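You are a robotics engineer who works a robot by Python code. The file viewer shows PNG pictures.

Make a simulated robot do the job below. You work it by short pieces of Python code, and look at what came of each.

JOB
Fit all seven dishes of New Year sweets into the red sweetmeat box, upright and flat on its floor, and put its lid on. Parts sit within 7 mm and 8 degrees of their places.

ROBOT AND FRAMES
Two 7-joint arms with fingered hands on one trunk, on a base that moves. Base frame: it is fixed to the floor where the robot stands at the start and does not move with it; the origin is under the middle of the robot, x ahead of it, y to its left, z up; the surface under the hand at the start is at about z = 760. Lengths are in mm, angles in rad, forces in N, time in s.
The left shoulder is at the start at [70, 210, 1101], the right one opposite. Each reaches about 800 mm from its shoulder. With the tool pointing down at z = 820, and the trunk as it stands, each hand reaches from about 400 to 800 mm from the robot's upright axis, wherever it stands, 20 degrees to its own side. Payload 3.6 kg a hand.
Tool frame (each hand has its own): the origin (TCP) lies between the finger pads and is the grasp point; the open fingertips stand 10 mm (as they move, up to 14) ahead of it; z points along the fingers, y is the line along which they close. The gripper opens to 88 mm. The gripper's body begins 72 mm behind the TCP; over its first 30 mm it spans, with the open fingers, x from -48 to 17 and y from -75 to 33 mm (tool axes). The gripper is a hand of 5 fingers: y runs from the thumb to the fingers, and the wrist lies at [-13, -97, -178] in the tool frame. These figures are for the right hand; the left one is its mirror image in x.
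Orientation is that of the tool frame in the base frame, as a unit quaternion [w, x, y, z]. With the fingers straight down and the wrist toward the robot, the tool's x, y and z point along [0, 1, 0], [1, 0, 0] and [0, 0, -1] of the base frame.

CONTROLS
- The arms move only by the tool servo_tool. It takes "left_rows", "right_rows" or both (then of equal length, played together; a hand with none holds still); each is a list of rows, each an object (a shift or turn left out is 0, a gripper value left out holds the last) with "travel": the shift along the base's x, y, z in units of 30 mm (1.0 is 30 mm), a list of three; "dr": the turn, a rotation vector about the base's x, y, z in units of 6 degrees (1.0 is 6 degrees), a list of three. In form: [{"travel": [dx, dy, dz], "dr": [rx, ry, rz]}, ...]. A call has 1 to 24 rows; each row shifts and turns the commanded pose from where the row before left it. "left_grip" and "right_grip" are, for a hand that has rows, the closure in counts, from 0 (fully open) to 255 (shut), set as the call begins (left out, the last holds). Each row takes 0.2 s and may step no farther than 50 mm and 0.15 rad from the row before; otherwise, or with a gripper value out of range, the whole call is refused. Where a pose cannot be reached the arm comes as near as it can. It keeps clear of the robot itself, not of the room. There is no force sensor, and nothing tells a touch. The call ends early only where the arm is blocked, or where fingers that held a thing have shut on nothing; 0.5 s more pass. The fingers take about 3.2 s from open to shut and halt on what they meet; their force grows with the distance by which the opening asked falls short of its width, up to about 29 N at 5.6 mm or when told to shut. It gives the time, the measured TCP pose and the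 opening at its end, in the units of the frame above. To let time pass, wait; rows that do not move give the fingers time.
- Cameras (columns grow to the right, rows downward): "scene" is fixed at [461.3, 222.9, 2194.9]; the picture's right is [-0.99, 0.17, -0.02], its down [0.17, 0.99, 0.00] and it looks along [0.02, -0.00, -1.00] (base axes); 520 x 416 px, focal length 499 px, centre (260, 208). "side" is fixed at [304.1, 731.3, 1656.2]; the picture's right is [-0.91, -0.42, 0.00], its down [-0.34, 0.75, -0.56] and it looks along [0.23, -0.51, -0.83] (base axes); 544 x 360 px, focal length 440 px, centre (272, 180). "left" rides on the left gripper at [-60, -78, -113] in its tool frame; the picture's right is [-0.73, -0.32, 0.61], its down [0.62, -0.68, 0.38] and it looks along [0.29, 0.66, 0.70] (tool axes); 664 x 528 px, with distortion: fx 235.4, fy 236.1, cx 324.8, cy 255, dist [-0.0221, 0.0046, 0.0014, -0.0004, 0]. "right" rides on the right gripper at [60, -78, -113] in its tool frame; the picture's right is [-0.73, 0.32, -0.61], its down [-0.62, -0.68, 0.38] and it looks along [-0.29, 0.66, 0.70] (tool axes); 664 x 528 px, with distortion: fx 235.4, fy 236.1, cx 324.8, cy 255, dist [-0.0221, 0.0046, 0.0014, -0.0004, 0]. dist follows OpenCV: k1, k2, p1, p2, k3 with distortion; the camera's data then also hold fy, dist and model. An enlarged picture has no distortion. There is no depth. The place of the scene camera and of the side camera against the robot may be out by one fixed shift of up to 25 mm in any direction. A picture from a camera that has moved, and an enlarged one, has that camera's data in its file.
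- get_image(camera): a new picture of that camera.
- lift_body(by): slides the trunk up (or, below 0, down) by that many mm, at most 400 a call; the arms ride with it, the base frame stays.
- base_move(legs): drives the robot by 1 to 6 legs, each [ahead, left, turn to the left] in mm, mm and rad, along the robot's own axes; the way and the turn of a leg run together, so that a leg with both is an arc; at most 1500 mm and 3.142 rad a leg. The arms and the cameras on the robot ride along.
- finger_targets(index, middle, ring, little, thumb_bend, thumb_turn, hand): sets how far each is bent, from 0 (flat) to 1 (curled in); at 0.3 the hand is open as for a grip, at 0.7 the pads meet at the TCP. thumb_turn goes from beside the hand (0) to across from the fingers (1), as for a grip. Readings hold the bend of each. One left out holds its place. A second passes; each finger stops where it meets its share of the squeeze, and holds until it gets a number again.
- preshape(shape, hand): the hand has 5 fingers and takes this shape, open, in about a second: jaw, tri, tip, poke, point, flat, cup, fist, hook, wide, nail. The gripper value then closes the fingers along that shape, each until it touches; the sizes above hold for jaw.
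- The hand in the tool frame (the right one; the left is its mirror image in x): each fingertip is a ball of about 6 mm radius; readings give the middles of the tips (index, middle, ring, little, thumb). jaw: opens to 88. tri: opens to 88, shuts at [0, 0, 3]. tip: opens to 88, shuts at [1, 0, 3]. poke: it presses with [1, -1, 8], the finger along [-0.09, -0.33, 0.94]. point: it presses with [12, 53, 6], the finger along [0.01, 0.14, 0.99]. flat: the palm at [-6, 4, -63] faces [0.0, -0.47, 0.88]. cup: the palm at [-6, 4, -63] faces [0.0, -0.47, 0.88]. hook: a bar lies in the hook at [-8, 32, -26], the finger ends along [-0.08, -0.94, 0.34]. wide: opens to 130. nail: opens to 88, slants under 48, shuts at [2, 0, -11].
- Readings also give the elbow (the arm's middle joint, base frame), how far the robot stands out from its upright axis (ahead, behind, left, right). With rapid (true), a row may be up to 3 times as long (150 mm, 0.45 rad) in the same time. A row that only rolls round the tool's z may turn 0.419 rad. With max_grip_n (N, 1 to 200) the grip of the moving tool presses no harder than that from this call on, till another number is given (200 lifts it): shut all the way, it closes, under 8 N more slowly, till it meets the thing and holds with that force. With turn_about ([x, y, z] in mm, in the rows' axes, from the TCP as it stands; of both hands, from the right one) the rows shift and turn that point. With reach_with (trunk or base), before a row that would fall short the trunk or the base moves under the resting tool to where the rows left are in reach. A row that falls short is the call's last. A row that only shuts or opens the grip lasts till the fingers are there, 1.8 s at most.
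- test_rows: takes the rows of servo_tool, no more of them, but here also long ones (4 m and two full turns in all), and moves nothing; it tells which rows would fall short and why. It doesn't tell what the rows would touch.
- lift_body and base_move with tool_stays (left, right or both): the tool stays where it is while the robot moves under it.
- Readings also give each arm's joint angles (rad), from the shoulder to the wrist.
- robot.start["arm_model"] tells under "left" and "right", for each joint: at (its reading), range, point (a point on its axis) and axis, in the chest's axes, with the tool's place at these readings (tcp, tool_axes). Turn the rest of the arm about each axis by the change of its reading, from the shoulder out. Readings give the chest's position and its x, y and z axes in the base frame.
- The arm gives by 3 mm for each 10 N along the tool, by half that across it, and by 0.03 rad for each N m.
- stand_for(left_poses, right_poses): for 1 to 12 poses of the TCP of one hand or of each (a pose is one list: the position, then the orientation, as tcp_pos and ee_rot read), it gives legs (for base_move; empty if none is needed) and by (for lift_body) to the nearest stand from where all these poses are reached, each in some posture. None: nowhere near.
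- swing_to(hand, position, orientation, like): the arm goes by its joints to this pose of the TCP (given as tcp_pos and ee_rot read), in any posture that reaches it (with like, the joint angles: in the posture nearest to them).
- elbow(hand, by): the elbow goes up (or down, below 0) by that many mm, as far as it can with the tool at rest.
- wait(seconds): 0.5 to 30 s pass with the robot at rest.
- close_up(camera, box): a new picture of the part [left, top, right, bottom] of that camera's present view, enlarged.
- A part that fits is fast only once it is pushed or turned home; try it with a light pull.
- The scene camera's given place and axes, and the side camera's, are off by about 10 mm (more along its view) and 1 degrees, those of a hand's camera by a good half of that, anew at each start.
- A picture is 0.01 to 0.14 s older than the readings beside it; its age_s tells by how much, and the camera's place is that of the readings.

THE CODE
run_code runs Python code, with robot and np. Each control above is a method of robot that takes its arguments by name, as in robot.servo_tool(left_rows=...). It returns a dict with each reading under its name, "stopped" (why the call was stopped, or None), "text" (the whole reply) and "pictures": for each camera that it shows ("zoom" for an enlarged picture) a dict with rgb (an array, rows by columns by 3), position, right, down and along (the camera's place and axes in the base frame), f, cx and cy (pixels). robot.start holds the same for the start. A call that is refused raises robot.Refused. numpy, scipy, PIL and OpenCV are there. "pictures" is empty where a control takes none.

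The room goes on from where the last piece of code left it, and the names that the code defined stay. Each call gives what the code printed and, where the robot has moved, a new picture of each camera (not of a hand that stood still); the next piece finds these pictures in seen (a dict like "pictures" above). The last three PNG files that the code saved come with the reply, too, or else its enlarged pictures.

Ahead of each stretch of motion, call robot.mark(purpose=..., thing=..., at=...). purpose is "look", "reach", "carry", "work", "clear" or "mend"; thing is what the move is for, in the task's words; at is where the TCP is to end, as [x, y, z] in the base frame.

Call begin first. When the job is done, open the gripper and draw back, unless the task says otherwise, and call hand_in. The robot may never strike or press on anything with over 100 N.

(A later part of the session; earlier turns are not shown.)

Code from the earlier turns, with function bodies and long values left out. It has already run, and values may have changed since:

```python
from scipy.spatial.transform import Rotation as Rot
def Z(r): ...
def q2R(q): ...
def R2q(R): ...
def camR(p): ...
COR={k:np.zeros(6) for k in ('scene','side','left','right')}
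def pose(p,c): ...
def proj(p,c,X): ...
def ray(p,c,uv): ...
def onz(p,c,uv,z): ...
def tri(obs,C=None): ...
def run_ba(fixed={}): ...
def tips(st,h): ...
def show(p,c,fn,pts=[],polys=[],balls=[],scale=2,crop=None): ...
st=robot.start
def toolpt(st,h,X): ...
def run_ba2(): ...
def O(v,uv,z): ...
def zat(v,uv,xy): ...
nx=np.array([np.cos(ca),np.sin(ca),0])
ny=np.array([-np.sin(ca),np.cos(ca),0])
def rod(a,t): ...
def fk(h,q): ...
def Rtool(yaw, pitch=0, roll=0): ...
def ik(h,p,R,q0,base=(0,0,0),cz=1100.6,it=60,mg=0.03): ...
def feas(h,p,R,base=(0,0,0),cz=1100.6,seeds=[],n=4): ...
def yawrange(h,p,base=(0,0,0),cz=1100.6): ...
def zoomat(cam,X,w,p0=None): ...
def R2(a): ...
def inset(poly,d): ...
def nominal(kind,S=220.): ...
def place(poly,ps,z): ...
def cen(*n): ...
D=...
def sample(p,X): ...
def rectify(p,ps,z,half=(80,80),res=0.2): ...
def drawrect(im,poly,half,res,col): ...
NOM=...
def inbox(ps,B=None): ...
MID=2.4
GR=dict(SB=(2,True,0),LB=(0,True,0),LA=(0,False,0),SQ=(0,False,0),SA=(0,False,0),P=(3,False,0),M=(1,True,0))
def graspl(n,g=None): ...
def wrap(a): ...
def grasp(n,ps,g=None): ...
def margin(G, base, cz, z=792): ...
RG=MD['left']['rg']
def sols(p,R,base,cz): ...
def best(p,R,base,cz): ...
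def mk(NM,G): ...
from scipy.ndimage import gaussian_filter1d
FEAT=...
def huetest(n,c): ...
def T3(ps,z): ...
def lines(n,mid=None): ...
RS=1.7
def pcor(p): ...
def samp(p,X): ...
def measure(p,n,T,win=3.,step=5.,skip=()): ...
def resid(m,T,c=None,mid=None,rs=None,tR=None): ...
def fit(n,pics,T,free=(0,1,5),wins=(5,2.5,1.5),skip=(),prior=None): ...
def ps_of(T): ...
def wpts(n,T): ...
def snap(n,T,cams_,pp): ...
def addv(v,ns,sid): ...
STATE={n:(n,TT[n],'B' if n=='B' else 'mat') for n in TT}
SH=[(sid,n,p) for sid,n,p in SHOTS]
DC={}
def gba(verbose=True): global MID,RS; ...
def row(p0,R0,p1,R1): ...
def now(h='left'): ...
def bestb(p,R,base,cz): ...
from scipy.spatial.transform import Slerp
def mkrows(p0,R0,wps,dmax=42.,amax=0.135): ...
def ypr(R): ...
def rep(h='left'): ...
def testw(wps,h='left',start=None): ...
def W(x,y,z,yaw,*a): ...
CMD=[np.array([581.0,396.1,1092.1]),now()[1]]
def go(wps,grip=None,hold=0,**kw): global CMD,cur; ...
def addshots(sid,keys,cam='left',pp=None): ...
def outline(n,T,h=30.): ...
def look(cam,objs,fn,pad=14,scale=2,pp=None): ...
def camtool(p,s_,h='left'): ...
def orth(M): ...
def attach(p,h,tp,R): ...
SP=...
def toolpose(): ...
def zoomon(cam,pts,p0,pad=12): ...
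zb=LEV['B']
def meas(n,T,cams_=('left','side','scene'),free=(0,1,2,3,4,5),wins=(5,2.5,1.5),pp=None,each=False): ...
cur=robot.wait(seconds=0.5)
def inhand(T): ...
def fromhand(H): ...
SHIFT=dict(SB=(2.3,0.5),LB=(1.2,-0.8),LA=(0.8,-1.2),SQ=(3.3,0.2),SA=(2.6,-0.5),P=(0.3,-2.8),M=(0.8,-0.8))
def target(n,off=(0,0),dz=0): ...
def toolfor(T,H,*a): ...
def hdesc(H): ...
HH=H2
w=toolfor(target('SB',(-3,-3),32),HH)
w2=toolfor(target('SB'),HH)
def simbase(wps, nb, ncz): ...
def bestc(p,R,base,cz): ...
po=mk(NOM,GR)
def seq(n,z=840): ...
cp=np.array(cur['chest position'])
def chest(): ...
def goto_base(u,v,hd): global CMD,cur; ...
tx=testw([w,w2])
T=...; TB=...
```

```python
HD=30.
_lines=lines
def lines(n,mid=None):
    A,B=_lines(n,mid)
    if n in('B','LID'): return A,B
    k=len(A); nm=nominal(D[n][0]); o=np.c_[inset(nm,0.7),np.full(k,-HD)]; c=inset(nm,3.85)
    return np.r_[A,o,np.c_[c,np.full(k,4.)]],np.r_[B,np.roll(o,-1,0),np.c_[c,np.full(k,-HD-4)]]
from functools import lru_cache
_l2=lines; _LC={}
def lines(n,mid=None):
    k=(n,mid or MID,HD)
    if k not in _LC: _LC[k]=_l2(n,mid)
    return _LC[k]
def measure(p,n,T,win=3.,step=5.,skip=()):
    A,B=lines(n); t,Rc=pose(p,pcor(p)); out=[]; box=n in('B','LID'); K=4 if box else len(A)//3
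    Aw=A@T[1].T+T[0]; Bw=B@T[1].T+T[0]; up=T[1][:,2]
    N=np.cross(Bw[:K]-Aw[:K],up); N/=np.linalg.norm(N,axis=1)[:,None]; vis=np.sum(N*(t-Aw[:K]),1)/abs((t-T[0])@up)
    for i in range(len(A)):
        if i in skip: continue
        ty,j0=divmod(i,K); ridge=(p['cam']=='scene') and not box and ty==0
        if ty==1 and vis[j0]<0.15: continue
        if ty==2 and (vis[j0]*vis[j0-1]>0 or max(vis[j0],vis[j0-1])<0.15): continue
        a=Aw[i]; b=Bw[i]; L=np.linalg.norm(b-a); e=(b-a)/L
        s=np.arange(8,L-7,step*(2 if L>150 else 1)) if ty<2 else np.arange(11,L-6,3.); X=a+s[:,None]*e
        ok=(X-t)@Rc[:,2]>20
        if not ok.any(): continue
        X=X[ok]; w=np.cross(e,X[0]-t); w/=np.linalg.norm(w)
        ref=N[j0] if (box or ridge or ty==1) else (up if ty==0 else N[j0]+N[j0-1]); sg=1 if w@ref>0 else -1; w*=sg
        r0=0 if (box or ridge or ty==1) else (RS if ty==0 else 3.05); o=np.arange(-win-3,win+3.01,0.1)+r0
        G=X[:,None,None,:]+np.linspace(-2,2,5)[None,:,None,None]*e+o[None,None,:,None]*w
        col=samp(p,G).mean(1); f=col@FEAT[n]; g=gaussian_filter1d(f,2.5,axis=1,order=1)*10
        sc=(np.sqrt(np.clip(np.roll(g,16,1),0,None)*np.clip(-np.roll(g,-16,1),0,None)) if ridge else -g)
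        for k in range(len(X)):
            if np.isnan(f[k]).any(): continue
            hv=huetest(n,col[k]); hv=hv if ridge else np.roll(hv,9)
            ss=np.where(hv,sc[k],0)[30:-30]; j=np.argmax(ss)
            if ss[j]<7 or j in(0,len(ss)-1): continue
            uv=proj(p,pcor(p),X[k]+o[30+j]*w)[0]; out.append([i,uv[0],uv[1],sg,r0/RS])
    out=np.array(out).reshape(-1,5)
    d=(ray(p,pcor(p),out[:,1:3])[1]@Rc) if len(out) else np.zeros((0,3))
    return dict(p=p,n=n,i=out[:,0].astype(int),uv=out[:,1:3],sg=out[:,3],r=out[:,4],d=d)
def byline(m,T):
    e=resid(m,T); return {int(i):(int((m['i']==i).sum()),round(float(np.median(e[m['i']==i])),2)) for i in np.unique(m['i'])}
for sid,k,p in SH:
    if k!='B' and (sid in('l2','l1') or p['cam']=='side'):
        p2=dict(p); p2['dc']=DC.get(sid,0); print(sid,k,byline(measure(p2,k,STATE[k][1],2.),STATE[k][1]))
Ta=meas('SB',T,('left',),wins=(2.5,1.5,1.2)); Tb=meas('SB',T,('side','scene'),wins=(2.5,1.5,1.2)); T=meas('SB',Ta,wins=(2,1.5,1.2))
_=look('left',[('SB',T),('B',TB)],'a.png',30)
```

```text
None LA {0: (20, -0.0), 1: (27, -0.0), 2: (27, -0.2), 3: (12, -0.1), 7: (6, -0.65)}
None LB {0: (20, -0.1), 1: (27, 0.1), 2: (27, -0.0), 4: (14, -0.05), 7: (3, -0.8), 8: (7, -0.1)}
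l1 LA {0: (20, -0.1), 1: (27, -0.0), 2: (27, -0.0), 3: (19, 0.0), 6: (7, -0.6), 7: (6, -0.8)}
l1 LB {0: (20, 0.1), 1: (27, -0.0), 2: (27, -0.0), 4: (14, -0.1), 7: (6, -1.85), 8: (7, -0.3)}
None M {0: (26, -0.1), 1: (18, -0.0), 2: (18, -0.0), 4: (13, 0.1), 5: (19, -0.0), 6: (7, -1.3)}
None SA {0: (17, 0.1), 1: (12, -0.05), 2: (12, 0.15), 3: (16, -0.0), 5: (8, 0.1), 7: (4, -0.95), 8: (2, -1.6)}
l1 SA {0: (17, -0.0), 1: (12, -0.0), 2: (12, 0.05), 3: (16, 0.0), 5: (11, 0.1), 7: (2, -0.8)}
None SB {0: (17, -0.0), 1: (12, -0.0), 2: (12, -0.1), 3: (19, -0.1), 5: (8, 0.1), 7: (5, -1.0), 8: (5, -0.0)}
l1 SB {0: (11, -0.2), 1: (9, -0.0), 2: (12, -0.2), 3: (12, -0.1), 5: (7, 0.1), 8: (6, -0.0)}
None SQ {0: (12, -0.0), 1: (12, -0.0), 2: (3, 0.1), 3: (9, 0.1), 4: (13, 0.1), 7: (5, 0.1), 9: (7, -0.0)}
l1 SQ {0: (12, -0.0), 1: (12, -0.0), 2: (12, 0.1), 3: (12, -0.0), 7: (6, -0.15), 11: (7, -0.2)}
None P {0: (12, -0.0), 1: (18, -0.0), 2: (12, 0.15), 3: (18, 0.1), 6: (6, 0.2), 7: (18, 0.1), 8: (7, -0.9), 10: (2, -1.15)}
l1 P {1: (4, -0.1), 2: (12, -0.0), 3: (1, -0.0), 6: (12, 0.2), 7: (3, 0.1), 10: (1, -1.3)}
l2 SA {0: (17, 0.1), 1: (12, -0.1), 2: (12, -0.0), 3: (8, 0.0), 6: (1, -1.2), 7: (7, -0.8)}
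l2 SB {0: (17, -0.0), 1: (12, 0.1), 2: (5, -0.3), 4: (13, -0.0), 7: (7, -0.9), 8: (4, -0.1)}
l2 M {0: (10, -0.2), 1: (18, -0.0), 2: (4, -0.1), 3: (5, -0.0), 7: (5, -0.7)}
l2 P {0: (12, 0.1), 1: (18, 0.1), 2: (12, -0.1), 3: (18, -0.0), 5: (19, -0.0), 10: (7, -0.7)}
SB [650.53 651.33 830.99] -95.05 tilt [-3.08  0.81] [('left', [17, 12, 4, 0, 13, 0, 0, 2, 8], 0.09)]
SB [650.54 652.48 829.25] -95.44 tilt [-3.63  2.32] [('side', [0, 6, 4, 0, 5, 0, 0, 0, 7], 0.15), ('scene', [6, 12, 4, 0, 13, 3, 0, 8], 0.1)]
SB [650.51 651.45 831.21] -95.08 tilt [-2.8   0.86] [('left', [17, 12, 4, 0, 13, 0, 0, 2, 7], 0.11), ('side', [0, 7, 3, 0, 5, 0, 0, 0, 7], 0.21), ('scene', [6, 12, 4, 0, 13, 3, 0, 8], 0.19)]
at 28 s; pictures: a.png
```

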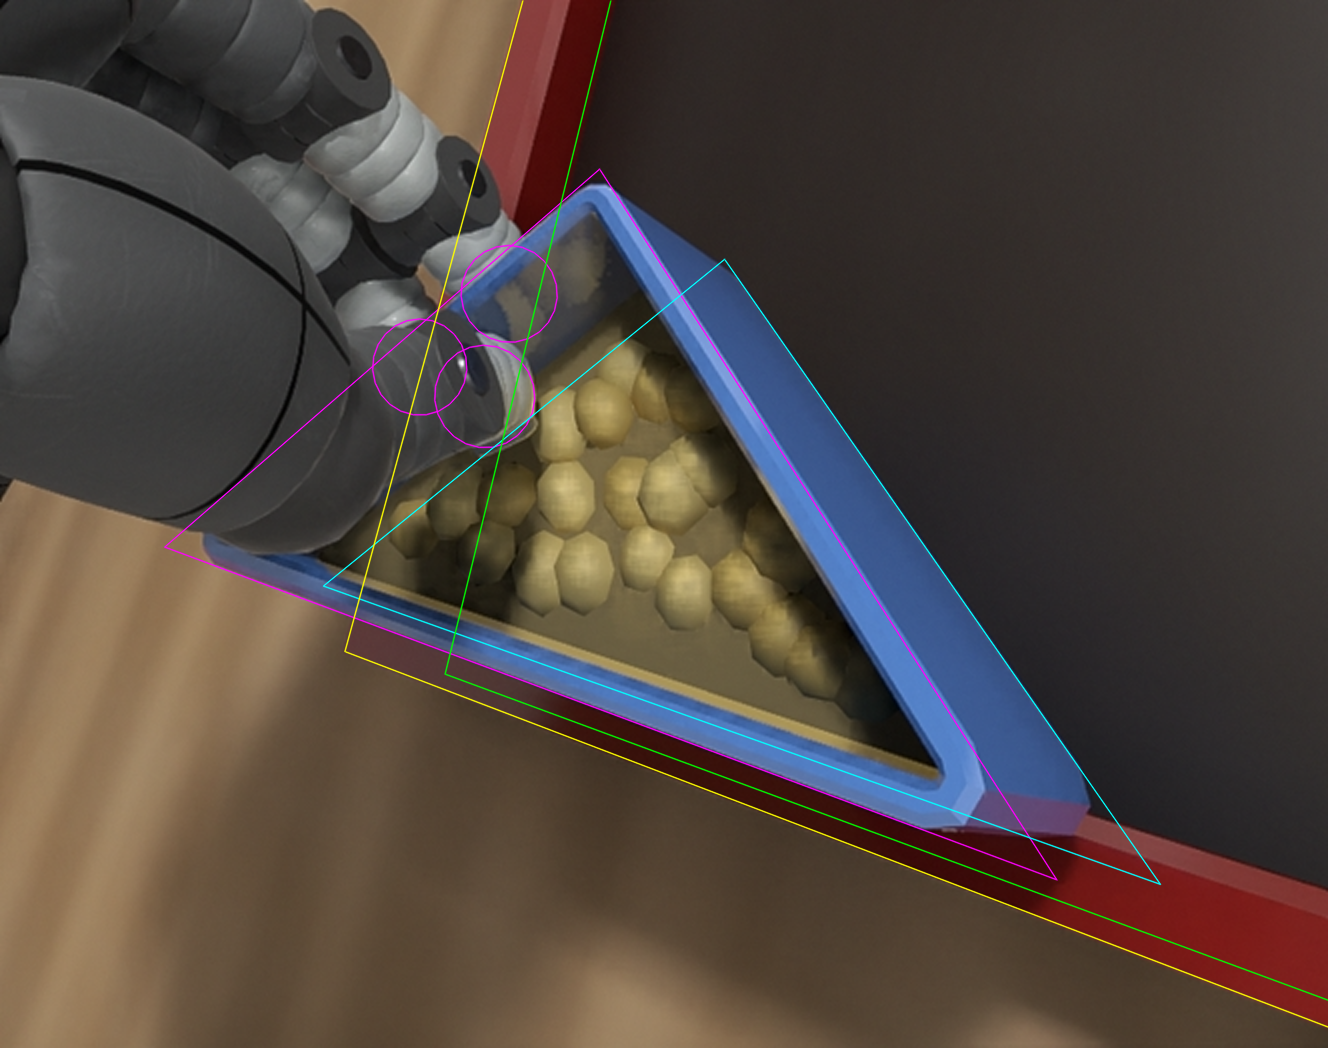

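```python
_measure=measure
def measure(p,n,T,win=3.,step=5.,skip=()):
    m=_measure(p,n,T,win,step,skip)
    if n in D:
        ac={'P':(8,10),'Q':()}.get(D[n][0],(6,7))
        m['r']=np.where(np.isin(m['i'],ac),2.25/RS,m['r'])
    return m
def boxrel(n,T,TB=None):
    TB=TB or STATE['B'][1]; b=ps_of(TB); q=T[0]-T[1][:,2]*HD*0.5
    return np.r_[R2(-b[2])@(q[:2]-b[:2])-NOM[n][:2],T[0][2]-TB[0][2]-16,wrap(ps_of(T)[2]-b[2]-NOM[n][2])]
HH=inhand(Ta); CMD=list(now())
wps=[toolfor(target('SB',(-3,-3),20),HH,6),toolfor(target('SB',(-3,-3),4),HH,6)]
tx=testw(wps+[toolfor(target('SB'),HH)]); print(tx)
if 'every' in tx:
    ok=go(wps,hold=1)
    T=meas('SB',fromhand(HH),('left',)); HH=inhand(T); TB=meas('B',STATE['B'][1],('left',),free=(0,1,2,5)); T2=meas('SB',T,('side','scene'),free=(0,1,2,5))
    print(hdesc(HH),boxrel('SB',T,TB),boxrel('SB',T2))
```

```text
every row is in reach
t 30.4 stopped None tcp [663.2 629.4 802.4] ypr [-51.33   3.24   0.57] gap 0.0 
 q [1.203, 1.401, -1.836, 0.885, 2.786, -0.953, -1.681] elbow [365.4, 615.3, 1110.0] chest [83.5, 169.2, 1145.1] 
 tips [[-6.8, 4.6, 3.5], [6.8, 3.8, 3.5], [21.5, -3.2, -55.0], [31.2, -4.4, -61.0], [1.0, -6.1, 1.6]] [0.71, 0.71, 1.0, 1.0, 0.69, 1.0]
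 err [-1.74 -0.39  2.72] [-0.09 -0.26  0.12]
["left joints allow a turn about the tool's z of: [0.349, -0.524]"]
SB [645.13 645.76 809.28] -94.12 tilt [-0.94  0.48] [('left', [17, 12, 4, 0, 13, 0, 0, 7, 8], 0.06)]
B [586.03 560.07 787.17] -3.74 tilt [0. 0.] [('left', [0, 6, 14, 8], 0.09)]
SB [646.8  646.03 808.6 ] -94.8 tilt [-0.94  0.49] [('side', [0, 5, 4, 0, 4, 0, 0, 0, 7], 0.07), ('scene', [7, 12, 5, 0, 13, 0, 0, 7], 0.17)]
(array([ -3.81, -23.64,  -8.26]), array([-42.84,  -1.58,  -1.64])) [-1.37 -2.4   6.11 -0.39] [-0.71 -2.53  5.75 -1.  ]
at 30 s; pictures: scene, left, side, 248_zoom.png, 251_zoom.png, 252_zoom.png
```

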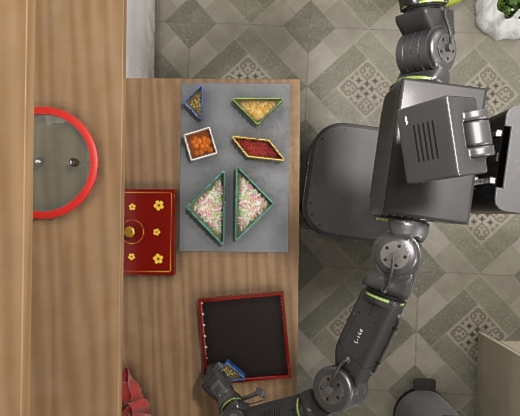

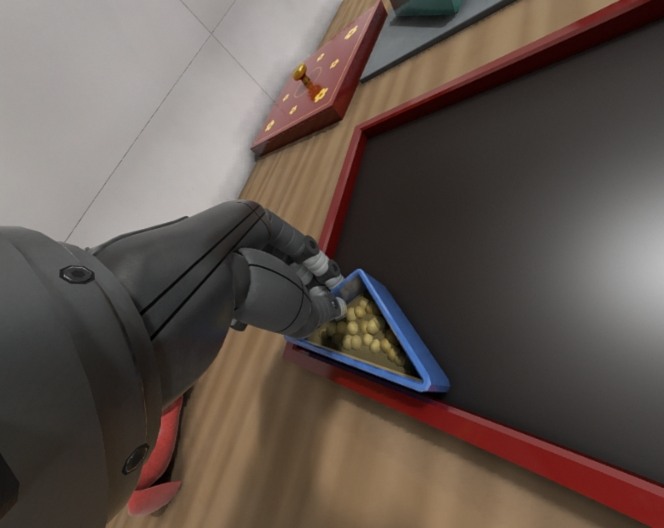

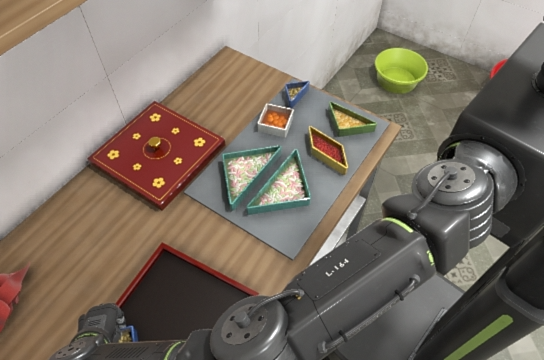

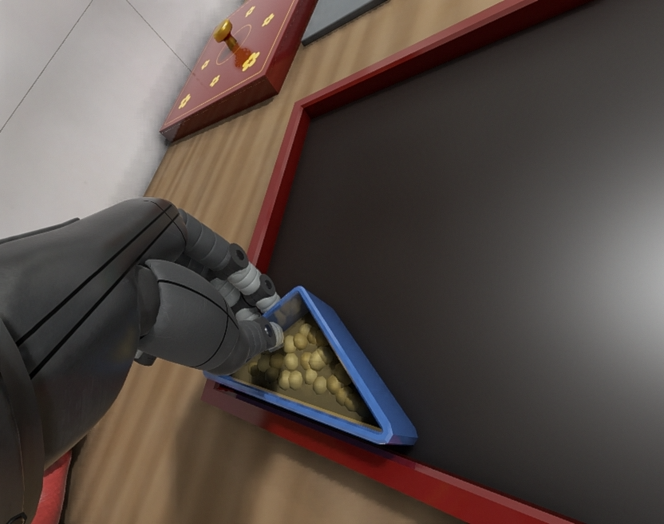

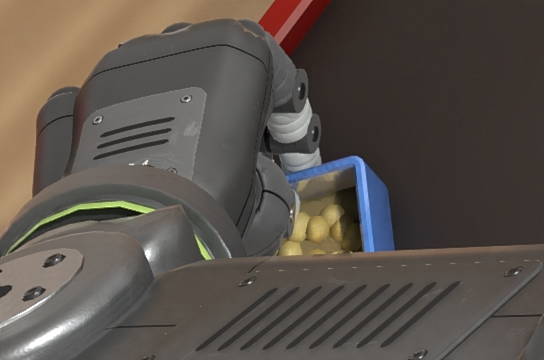

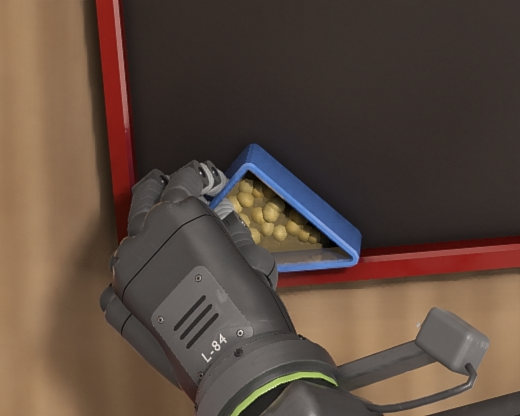

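```python
def movedish(T,Tt,*a):
    # tool command that takes the held dish from measured T to Tt
    p,R=now(); dR=Tt[1]@T[1].T; p2=Tt[0]+dR@(p-T[0]); return (CMD[0]+p2-p,dR@CMD[1])+a
def tgt(n,TB=None,off=(0,0),dz=0,dth=0):
    TB=TB or STATE['B'][1]
    return T3(inbox([NOM[n][0]+SHIFT[n][0]+off[0],NOM[n][1]+SHIFT[n][1]+off[1],NOM[n][2]+dth],ps_of(TB)),TB[0][2]+16+dz)
ok=go([movedish(T,tgt('SB',TB,(-.3,0),2.5,0.3),4),movedish(T,tgt('SB',TB,(-.3,0),-0.3,0.3),3)],hold=1)
T=meas('SB',fromhand(HH),('left',)); HH=inhand(T); TB=meas('B',STATE['B'][1],('left',),free=(0,1,2,5)); T2=meas('SB',T,('side','scene'),free=(0,1,2,5))
print(hdesc(HH),boxrel('SB',T,TB),boxrel('SB',T2))
```

```text
t 31.4 stopped None tcp [667.5 630.2 797.4] ypr [-50.96   2.21   0.07] gap 0.0 
 q [1.091, 1.37, -1.695, 0.834, 2.724, -0.97, -1.644] elbow [370.8, 608.0, 1101.6] chest [85.0, 168.6, 1146.5] 
 tips [[-6.8, 4.6, 3.5], [6.7, 3.5, 2.6], [21.5, -3.2, -55.0], [31.2, -4.4, -61.0], [1.0, -6.1, 1.6]] [0.71, 0.71, 1.0, 1.0, 0.69, 1.0]
 err [-1.31 -2.42  4.56] [-0.08 -0.17 -0.21]
["left joints allow a turn about the tool's z of: [0.349, -0.524]"]
SB [649.44 646.46 804.66] -93.73 tilt [-0.81  0.19] [('left', [17, 12, 4, 0, 13, 0, 0, 8, 7], 0.09)]
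B [587.11 559.38 787.39] -3.81 tilt [0. 0.] [('left', [0, 6, 15, 8], 0.01)]
SB [649.23 647.59 804.45] -94.17 tilt [-0.8  0.2] [('side', [0, 4, 4, 0, 3, 0, 0, 0, 7], 0.09), ('scene', [7, 12, 5, 0, 13, 0, 0, 7], 0.18)]
(array([ -3.77, -23.71,  -8.19]), array([-42.79,  -1.44,  -0.74])) [ 1.61 -0.67  1.27  0.09] [ 1.57 -0.74  1.6  -0.37]
at 31 s; pictures: scene, left, side, 258_zoom.png, 261_zoom.png, 262_zoom.png
```

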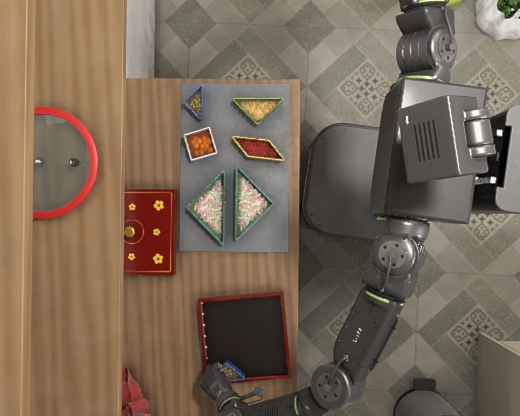

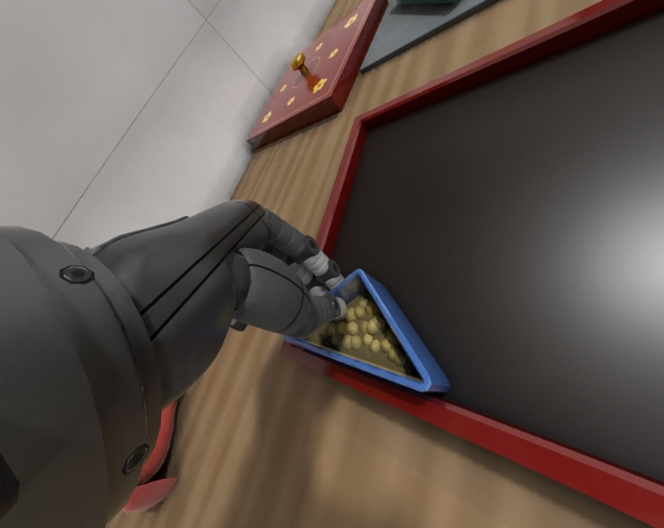

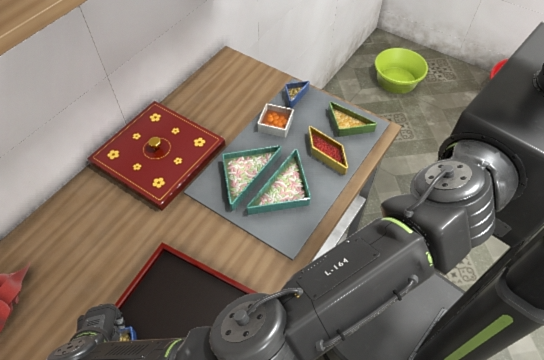

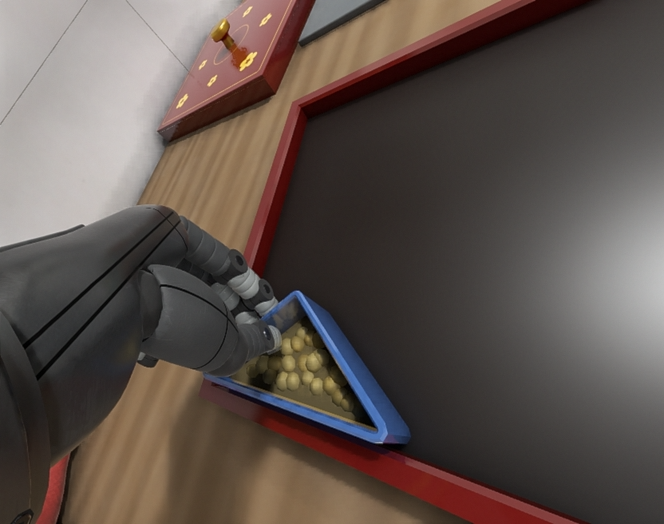

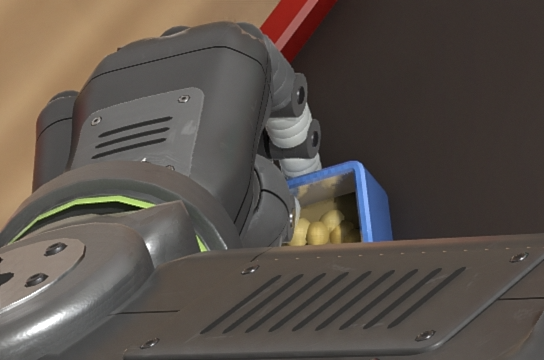

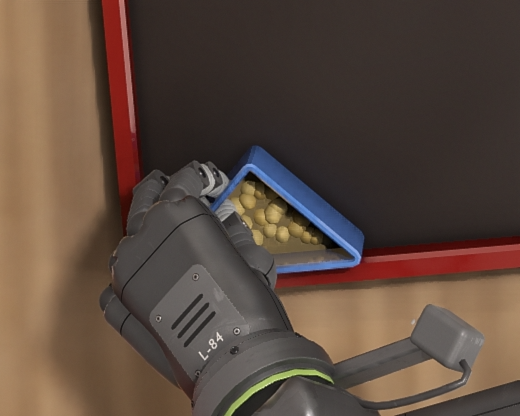

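```python
ok=go([(CMD[0]+[0.4,1.4,-1.0],CMD[1])])
robot.mark(purpose='clear',thing='small blue triangle dish',at=(now()[0]+[0,0,40]).round().tolist())
ok=go([],grip=200,hold=1)
T=meas('SB',T,('left',)); TB=meas('B',STATE['B'][1],('left',),free=(0,1,2,5)); T2=meas('SB',T,('side','scene'),free=(0,1,2,5))
print(boxrel('SB',T,TB),boxrel('SB',T2))
G=grasp('LB',D['LB'][1]); print(G, testw([(now()[0]+[0,0,40],now()[1])]+seq('LB')))
```

```text
t 31.9 stopped None tcp [667.5 630.5 797.3] ypr [-50.85   2.07  -0.  ] gap 0.0 
 q [1.087, 1.367, -1.691, 0.826, 2.728, -0.976, -1.648] elbow [371.0, 608.8, 1100.2] chest [83.4, 168.9, 1147.2] 
 tips [[-6.8, 4.6, 3.5], [6.7, 3.5, 2.6], [21.5, -3.2, -55.0], [31.2, -4.4, -61.0], [0.0, -5.9, 2.5]] [0.71, 0.71, 1.0, 1.0, 0.69, 1.0]
 err [-1.71 -3.52  5.46] [-0.01 -0.02 -0.11]
["left joints allow a turn about the tool's z of: [0.175, -0.524]"]
t 33.5 stopped None tcp [667.7 631.  798.4] ypr [-50.74   1.92  -0.08] gap 23.6 
 q [1.091, 1.367, -1.693, 0.826, 2.723, -0.976, -1.644] elbow [371.0, 608.8, 1100.2] chest [83.8, 168.7, 1147.1] 
 tips [[-7.4, 15.4, 3.1], [7.1, 16.3, 3.1], [21.0, -5.9, -49.7], [31.8, -5.5, -53.3], [0.5, -18.7, 1.8]] [0.62, 0.61, 0.97, 0.97, 0.58, 1.0]
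 err [-1.51 -3.02  6.56] [0.06 0.12 0.  ]
["left joints allow a turn about the tool's z of: [0.175, -0.524]"]
SB [648.47 647.45 806.05] -93.52 tilt [ 0.05 -0.25] [('left', [12, 12, 7, 0, 13, 0, 0, 7, 8], 0.07)]
B [586.15 559.86 788.39] -3.64 tilt [0. 0.] [('left', [0, 6, 14, 8], 0.03)]
SB [649.16 647.87 804.99] -93.82 tilt [ 0.05 -0.26] [('side', [0, 4, 4, 0, 2, 0, 0, 0, 7], 0.09), ('scene', [7, 12, 5, 0, 13, 0, 0, 7], 0.14)]
[ 1.62 -0.23  1.66  0.12] [ 1.25 -0.36  2.14 -0.02]
[550.08 182.98  -9.88] every row is in reach
at 33 s; pictures: scene, left, side, 269_zoom.png, 272_zoom.png, 273_zoom.png
```

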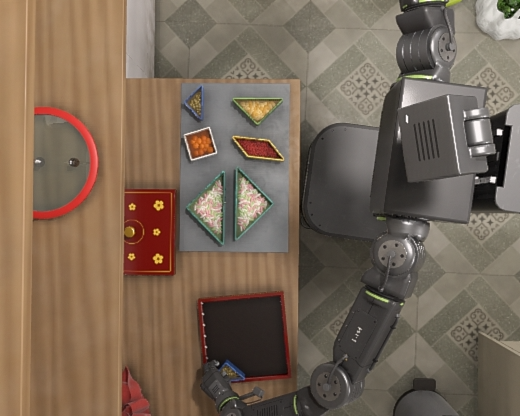

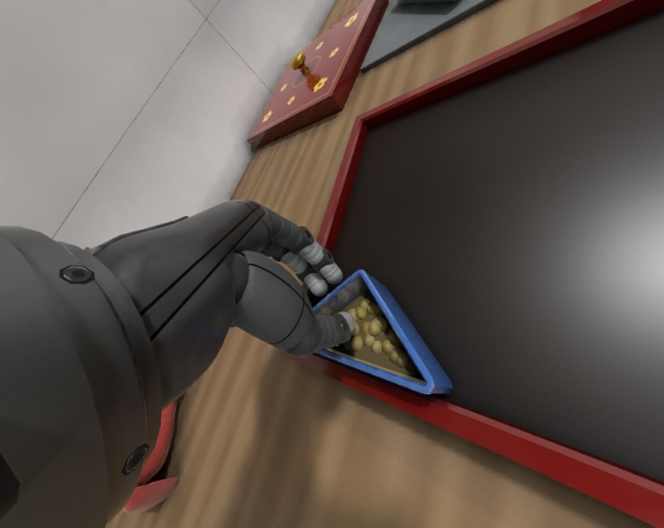

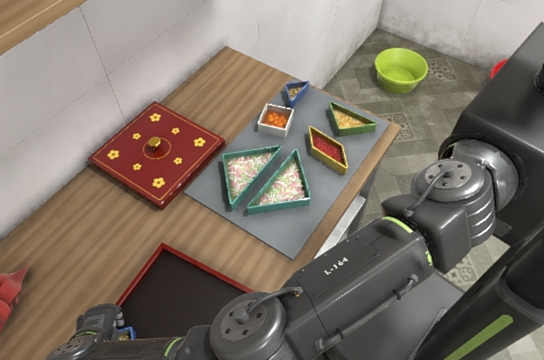

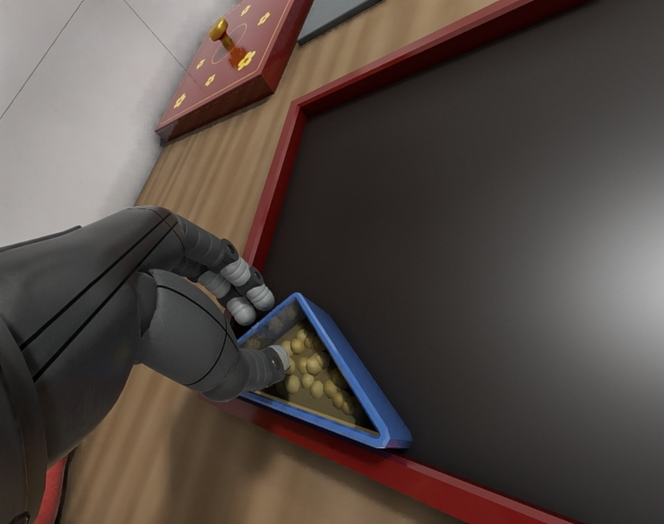

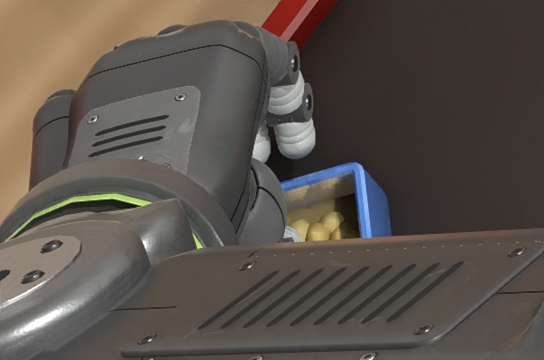

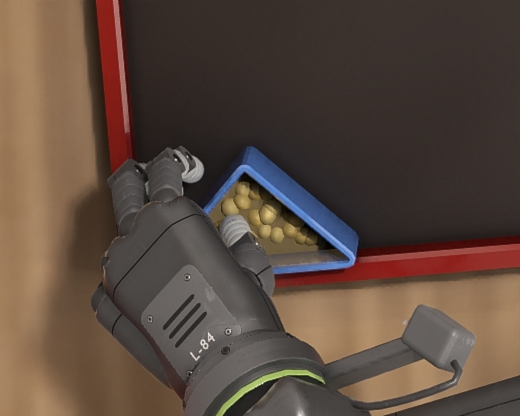

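```python
DZ=17.8
def tgt(n,TB=None,off=(0,0),dz=0,dth=0):
    TB=TB or STATE['B'][1]
    return T3(inbox([NOM[n][0]+SHIFT[n][0]+off[0],NOM[n][1]+SHIFT[n][1]+off[1],NOM[n][2]+dth],ps_of(TB)),TB[0][2]+DZ+dz)
def boxrel(n,T,TB=None):
    TB=TB or STATE['B'][1]; b=ps_of(TB); q=T[0]-T[1][:,2]*HD*0.5
    return np.r_[R2(-b[2])@(q[:2]-b[:2])-NOM[n][:2],T[0][2]-TB[0][2]-DZ,wrap(ps_of(T)[2]-b[2]-NOM[n][2])]
PL={'SB':T3(ps_of(T2),zb+DZ)}
CMD=list(now())
ok=go([(CMD[0]+[0,0,14],CMD[1],7),(CMD[0]+[0,0,36],CMD[1],22)])
robot.mark(purpose='reach',thing='near large green triangle dish',at=[float(G[0]),float(G[1]),794.5])
if ok: ok=go([W(565,240,838,-15),W(*G[:2],824,G[2],30)],hold=1)
T=meas('LB',STATE['LB'][1],('left',),free=(0,1,2,5)); TA=meas('LA',STATE['LA'][1],('left',),free=(0,1,2,5)); print(D['LB'],D['LA'])
PL['SB']=meas('SB',PL['SB'],('scene',),free=(0,1,5)); TBs=meas('B',STATE['B'][1],('scene',),free=(0,1,5)); print(boxrel('SB',PL['SB'],TBs))
p=zoomon('side',tips(cur,'left')[[0,1,4]],robot.get_image(camera='side')['pictures']['side'],30)
tp,R=now(); grid=[[tp+R@[14,y,z] for y,z in ((y,-40),(y,10))] for y in (0,10,20,30,40,50)]+[[tp+R@[14,y,z] for y,z in ((0,z),(50,z))] for z in (-40,-30,-20,-10,0,10)]
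_=show(p,COR['side'],'a.png',polys=grid,balls=tips(cur,'left')[[0,1,4]],scale=3,crop=(100,40,440,320))
```

```text
t 34.6 stopped None tcp [667.7 631.3 830. ] ypr [-50.74   1.96   0.03] gap 19.7 
 q [1.171, 1.438, -1.665, 0.922, 2.599, -0.991, -1.539] elbow [358.4, 618.7, 1115.8] chest [84.8, 169.7, 1147.5] 
 tips [[-7.4, 15.4, 3.1], [7.1, 16.3, 3.1], [21.1, -5.8, -47.2], [30.1, -7.3, -52.2], [-0.3, -17.6, 2.5]] [0.62, 0.61, 0.95, 0.96, 0.61, 1.0]
 err [ 0.   0.3 -4.4] [ 0.04 -0.11  0.  ]
["left joints allow a turn about the tool's z of: [0.349, -0.524]"]
t 38.5 stopped None tcp [549.5 182.5 819.5] ypr [-9.98  0.22  0.26] gap 19.4 
 q [1.225, 0.869, -1.738, 2.234, 0.459, -1.408, 1.67] elbow [470.2, 496.3, 1067.2] chest [84.6, 167.7, 1147.3] 
 tips [[-7.4, 15.4, 3.1], [7.1, 16.3, 3.1], [21.1, -5.8, -47.2], [30.1, -7.3, -52.2], [-0.3, -17.6, 2.5]] [0.62, 0.61, 0.95, 0.96, 0.61, 1.0]
 err [-0.58 -0.48 -4.5 ] [ 0.22 -0.26 -0.09]
["left joints allow a turn about the tool's z of: [1.047, 0.0]"]
LB [516.74 189.65 800.74] 170.07 tilt [0. 0.] [('left', [15, 27, 27, 0, 0, 14, 2, 0, 6], 0.03)]
LA [619.87 185.27 800.91] -9.77 tilt [0. 0.] [('left', [11, 27, 3, 12, 0, 0, 7, 7], 0.08)]
['L', array([516.2 , 188.88, 170.12])] ['L', array([619.12, 184.17,  -9.69])]
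SB [649.26 648.06 804.65] -93.71 tilt [0. 0.] [('scene', [17, 12, 12, 0, 13, 0, 0, 7], 0.09)]
B [586.98 560.49 786.85] -3.79 tilt [0. 0.] [('scene', [6, 15, 23, 23], 0.01)]
[ 1.35 -0.17 -0.    0.08]
at 38 s; pictures: scene, left, side, a.png
```

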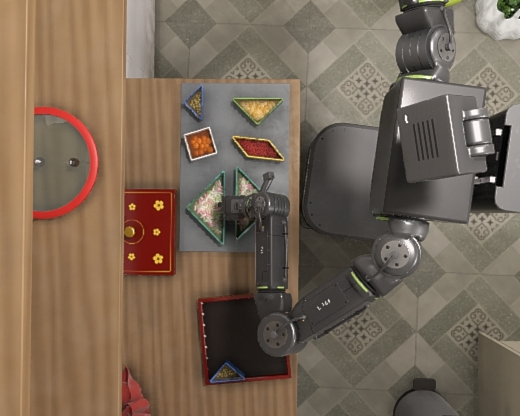

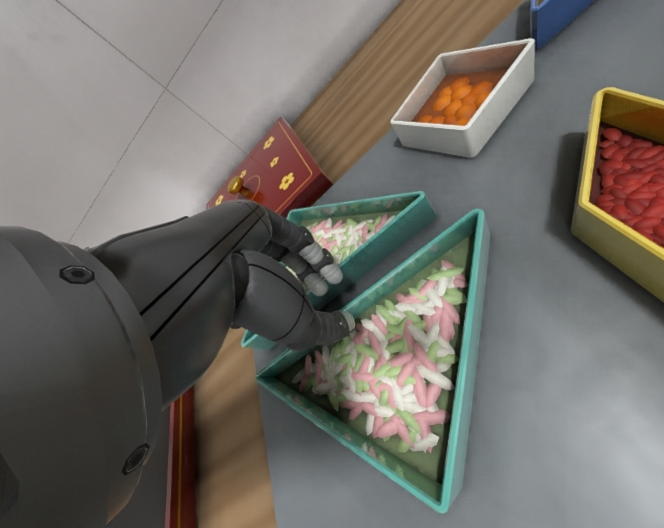

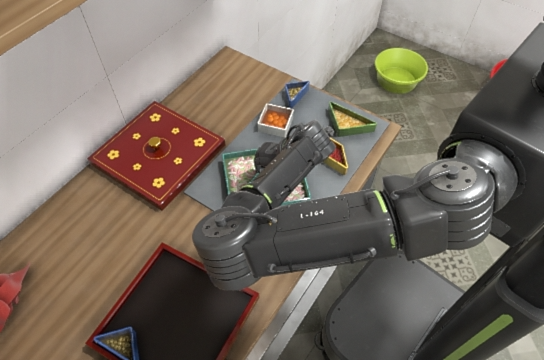

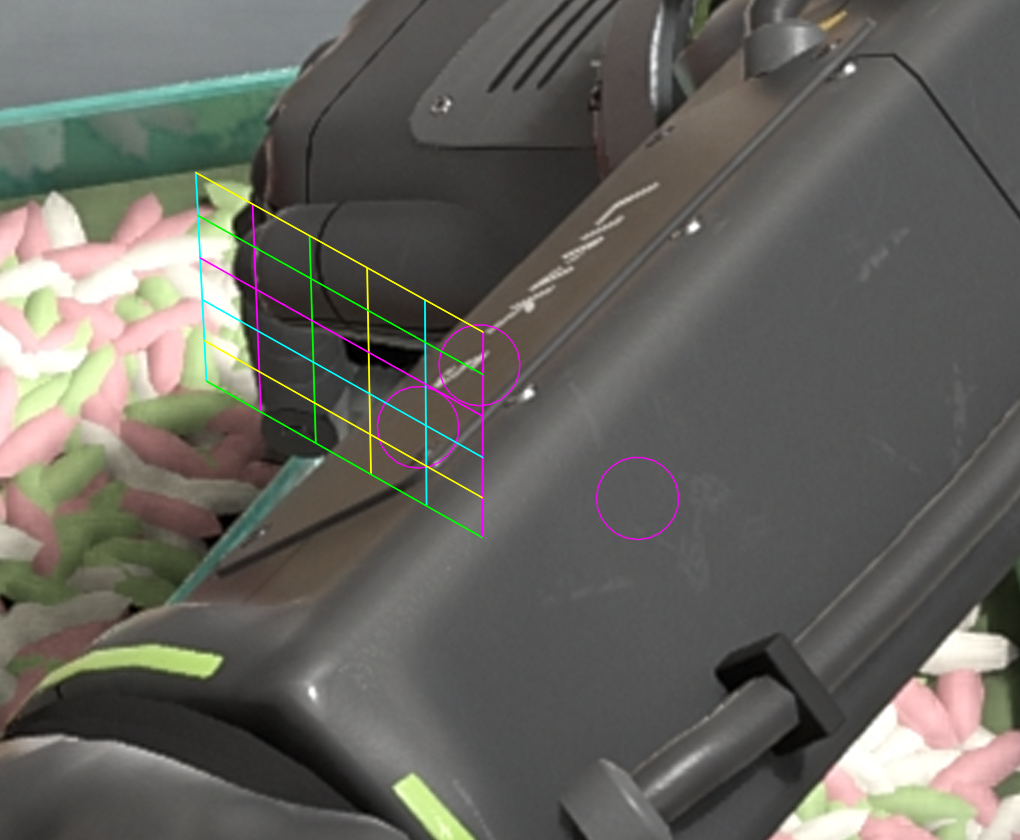

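```python
CMD=list(now())
tp,R=SP['l2']; p0=st['pictures']['side']; u0=proj(p0,COR['side'],tp+R@[7.0,16.8,3.0])[0]; k=544/91*2
for nm,uv,x in (('mDIP',(340,210),13),('mPIP',(296,141),13),('thIP',(568,125),8)):
    t_,d=ray(p0,COR['side'],u0+(np.array(uv)-[382,216])/k); t_=R.T@(t_-tp); d=R.T@d[0]; print(nm,t_+d*(x-t_[0])/d[0])
g=grasp('LB',ps_of(T)); ga=grasp('LA',ps_of(TA)); tp,R=now()
print(R.T@(np.r_[g[:2],T[0][2]]-tp),R.T@(np.r_[ga[:2],T[0][2]]-tp),g)
p=zoomon('scene',tips(cur,'left')[[0,1,4]],seen['scene'],30)
_=show(p,COR['scene'],'a.png',balls=tips(cur,'left')[[0,1,4]],scale=2)
for dy in (0,-3,3): print(testw([W(*g[:2],794,g[2]+dy)]))
```

```text
mDIP [13.   27.98 -6.29]
mPIP [ 13.    38.65 -27.95]
thIP [  8.   -22.89 -17.74]
[ 1.31  0.82 18.77] [14.71 34.37 18.97] [550.62 183.72  -9.93]
every row is in reach
every row is in reach
every row is in reach
at 38 s; pictures: scene, side, a.png
```

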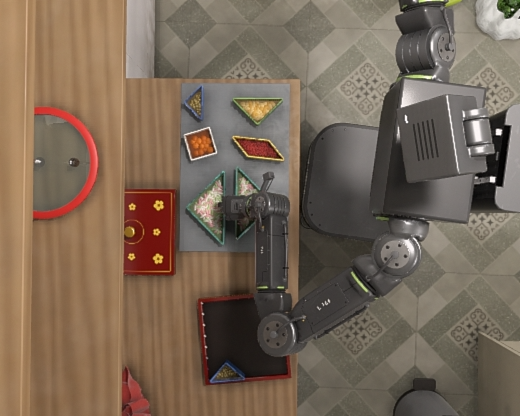

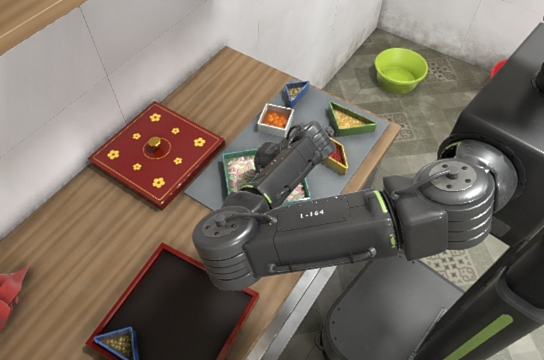

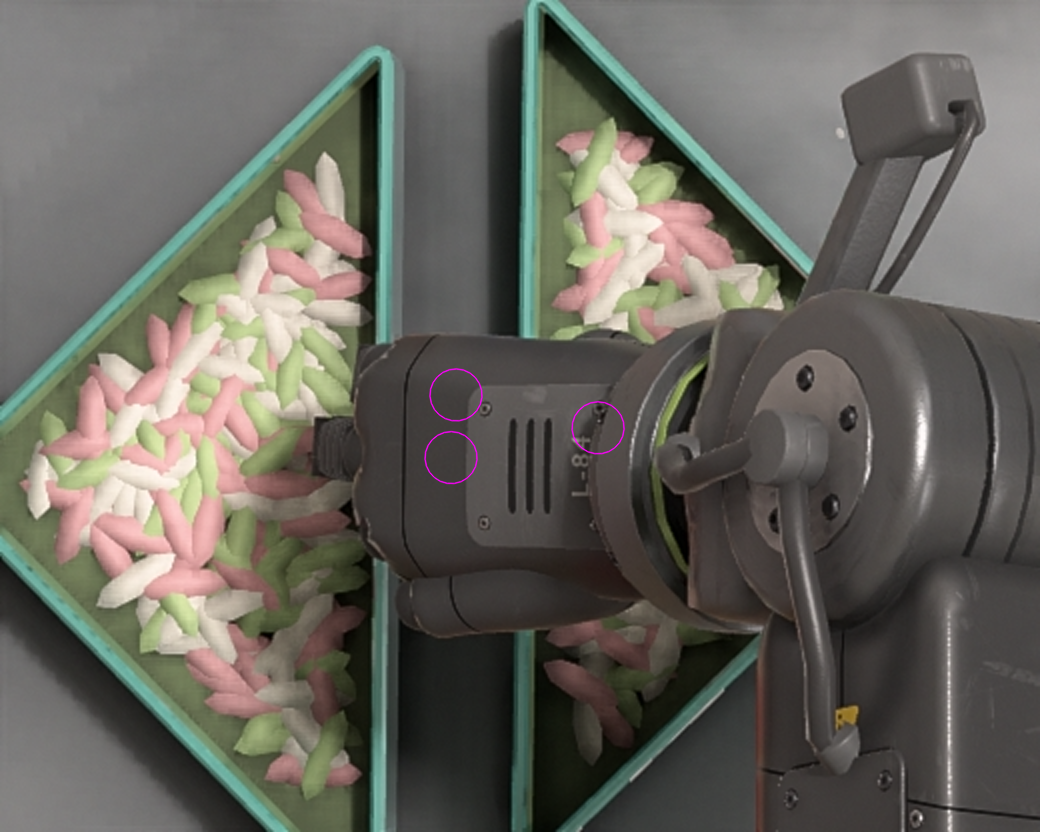

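```python
cp,h0=chest(); nb=(cp[0],cp[1],h0)
for c in (1250,1290,1330): print(c,testw(simbase(seq('LB')+seq('LA')+seq('SQ'),nb,c))[:140])
cur=robot.lift_body(by=150,tool_stays='left'); rep(); CMD=list(now())
T=meas('LB',T,('left',),free=(0,1,2,5)); g=grasp('LB',ps_of(T)); tp,R=now(); print(R.T@(np.r_[g[:2],T[0][2]]-tp))
print(testw(seq('LB')+seq('LA')+seq('SQ')))
```

```text
1250 every row is in reach
1290 every row is in reach
1330 every row is in reach
t 41.3 stopped None tcp [548.3 181.6 818. ] ypr [-9.98  0.22  0.26] gap 19.4 
 q [0.962, 0.716, -1.857, 1.84, 0.15, -1.155, 1.813] elbow [457.0, 464.4, 1147.3] chest [85.1, 168.1, 1296.3] 
 tips [[-7.4, 15.4, 3.1], [7.1, 16.3, 3.1], [21.1, -5.8, -47.2], [30.1, -7.3, -52.2], [-0.3, -17.6, 2.5]] [0.62, 0.61, 0.95, 0.96, 0.61, 1.0]
LB [515.37 188.42 800.85] 170.11 tilt [0. 0.] [('left', [15, 27, 27, 0, 0, 14, 3, 0, 5], 0.04)]
[ 0.98  0.7  17.16]
every row is in reach
at 41 s; pictures: scene, right, side, 299_zoom.png
```

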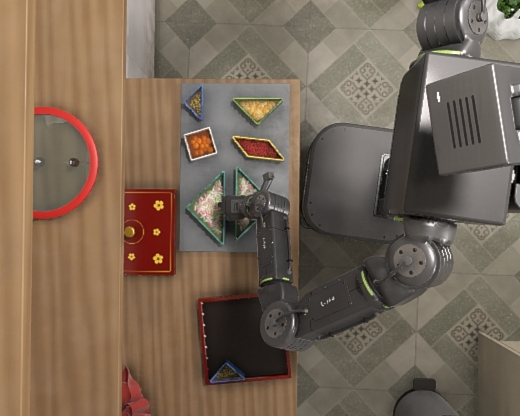

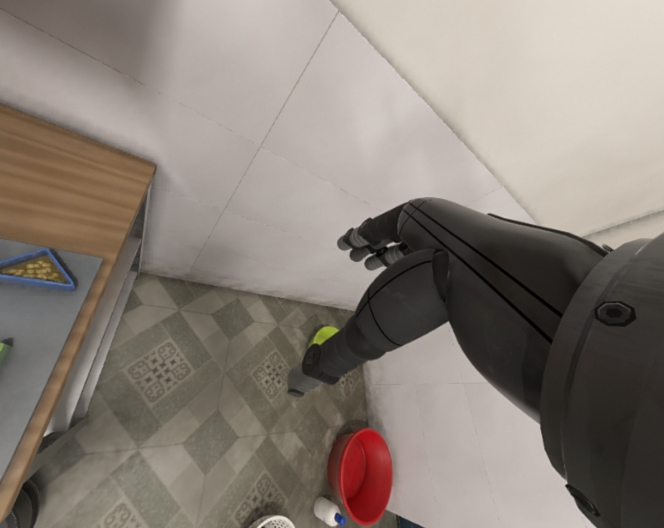

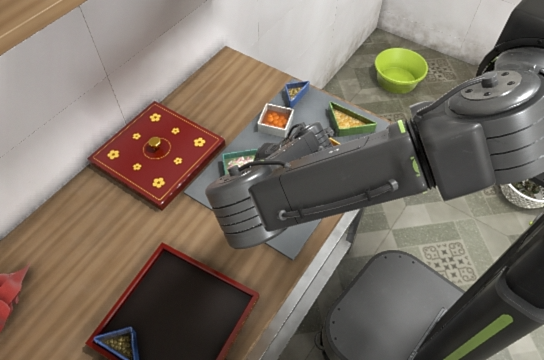

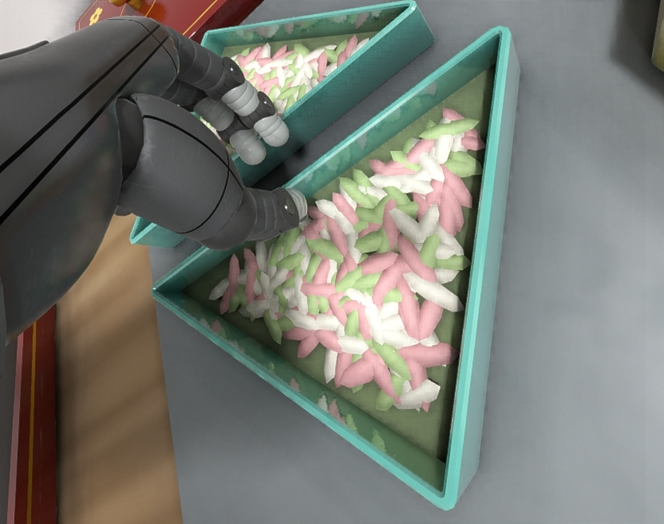

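```python
def totool(g,z,by=0,*a):
    # command that brings the measured TCP to the grasp g (as seen in the same reading)
    p,R=now(); Rt=Rtool(g[2]); q=np.r_[g[:2],z]+Rt[:,1]*by
    return (CMD[0]+q-p,Rt@R.T@CMD[1])+a
def descend(n,T,by=0,depth=6.):
    g=grasp(n,ps_of(T)); z=T[0][2]
    ok=go([totool(g,z+7,by*0.6,7),totool(g,z-depth,by,4.5)],hold=1)
    T=meas(n,T,('left',),free=(0,1,2,5)); g=grasp(n,ps_of(T)); tp,R=now(); d=R.T@(np.r_[g[:2],T[0][2]]-tp); print('wall in tool',d)
    ft=cur['left_fingertips']
    return ok and ft[4][1]<-11 and ft[0][1]>10 and ft[1][1]>10 and d[2]<-depth+2.5,T
ok,T=descend('LB',T,-4.5)
if ok:
    go([],grip=255,hold=1)
    T=meas('LB',T,('left',),wins=(8,4,2,1.5)); HH=inhand(T); print(hdesc(HH))
    robot.mark(purpose='carry',thing='near large green triangle dish',at=toolfor(tgt('LB'),HH)[0].round().tolist())
    ok=go([(CMD[0]+[0,0,14],CMD[1],7),(CMD[0]+[0,0,54],CMD[1],20)])
    T=meas('LB',fromhand(HH),('left',),wins=(10,6,4,2,1.5)); H2=inhand(T); print(hdesc(H2))
    _=look('left',[('LB',T)],'a.png',30,scale=1,pp=robot.get_image(camera='left')['pictures'])
```

```text
t 43.0 stopped None tcp [545.3 184.4 795.6] ypr [-9.98  0.22  0.26] gap 19.4 
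 q [0.913, 0.691, -1.857, 1.777, 0.103, -1.124, 1.836] elbow [447.9, 457.6, 1132.1] chest [85.2, 168.1, 1296.2] 
 tips [[-7.4, 15.4, 3.1], [7.1, 16.3, 3.1], [21.1, -5.8, -47.2], [30.1, -7.3, -52.2], [-0.3, -17.6, 2.5]] [0.62, 0.61, 0.95, 0.96, 0.61, 1.0]
 err [0.49 1.12 0.75] [ 0.22 -0.26 -0.08]
["left joints allow a turn about the tool's z of: [6.109, -1.396]"]
LB [516.22 189.96 801.16] 170.06 tilt [0. 0.] [('left', [16, 27, 27, 0, 0, 14, 6, 0, 5], 0.09)]
wall in tool [ 0.48  4.8  -5.54]
t 44.9 stopped None tcp [545.5 184.5 795.1] ypr [-9.98  0.31  0.19] gap 1.3 
 q [0.911, 0.691, -1.857, 1.775, 0.101, -1.124, 1.838] elbow [447.9, 457.6, 1132.1] chest [85.5, 168.1, 1296.2] 
 tips [[-8.2, 7.8, 2.9], [6.1, 7.4, 3.2], [21.5, -5.7, -52.0], [30.2, -7.0, -56.5], [-0.1, -3.5, 0.7]] [0.7, 0.7, 1.0, 1.0, 0.73, 1.0]
 err [0.69 1.22 0.25] [ 0.13 -0.34 -0.08]
["left joints allow a turn about the tool's z of: [6.109, -1.396]"]
LB [514.18 190.15 800.89] 169.92 tilt [-0.81  0.65] [('left', [15, 26, 27, 0, 0, 14, 6, 0, 3], 0.08)]
(array([  0.16, -31.79,  -5.96]), array([179.9 ,  -0.6 ,   0.69]))
t 46.9 stopped None tcp [542.5 185.8 851.6] ypr [-9.98  0.31  0.19] gap 0.9 
 q [1.009, 0.77, -1.845, 1.969, 0.188, -1.229, 1.789] elbow [456.0, 476.0, 1161.4] chest [85.5, 168.2, 1295.9] 
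 tips [[-6.7, 7.1, 3.0], [6.1, 7.4, 3.2], [20.6, -4.5, -53.4], [31.4, -5.1, -58.9], [0.0, -2.8, 2.2]] [0.7, 0.7, 1.0, 1.0, 0.73, 1.0]
 err [-2.31  2.52  2.75] [ 0.13 -0.34 -0.08]
["left joints allow a turn about the tool's z of: [1.396, -1.222]"]
LB [510.79 190.61 853.06] 171.29 tilt [-6.    0.72] [('left', [15, 27, 27], 0.01)]
(array([ -0.75, -32.06,  -1.63]), array([-178.73,   -5.74,   -0.02]))
at 47 s; pictures: scene, left, side, a.png
```

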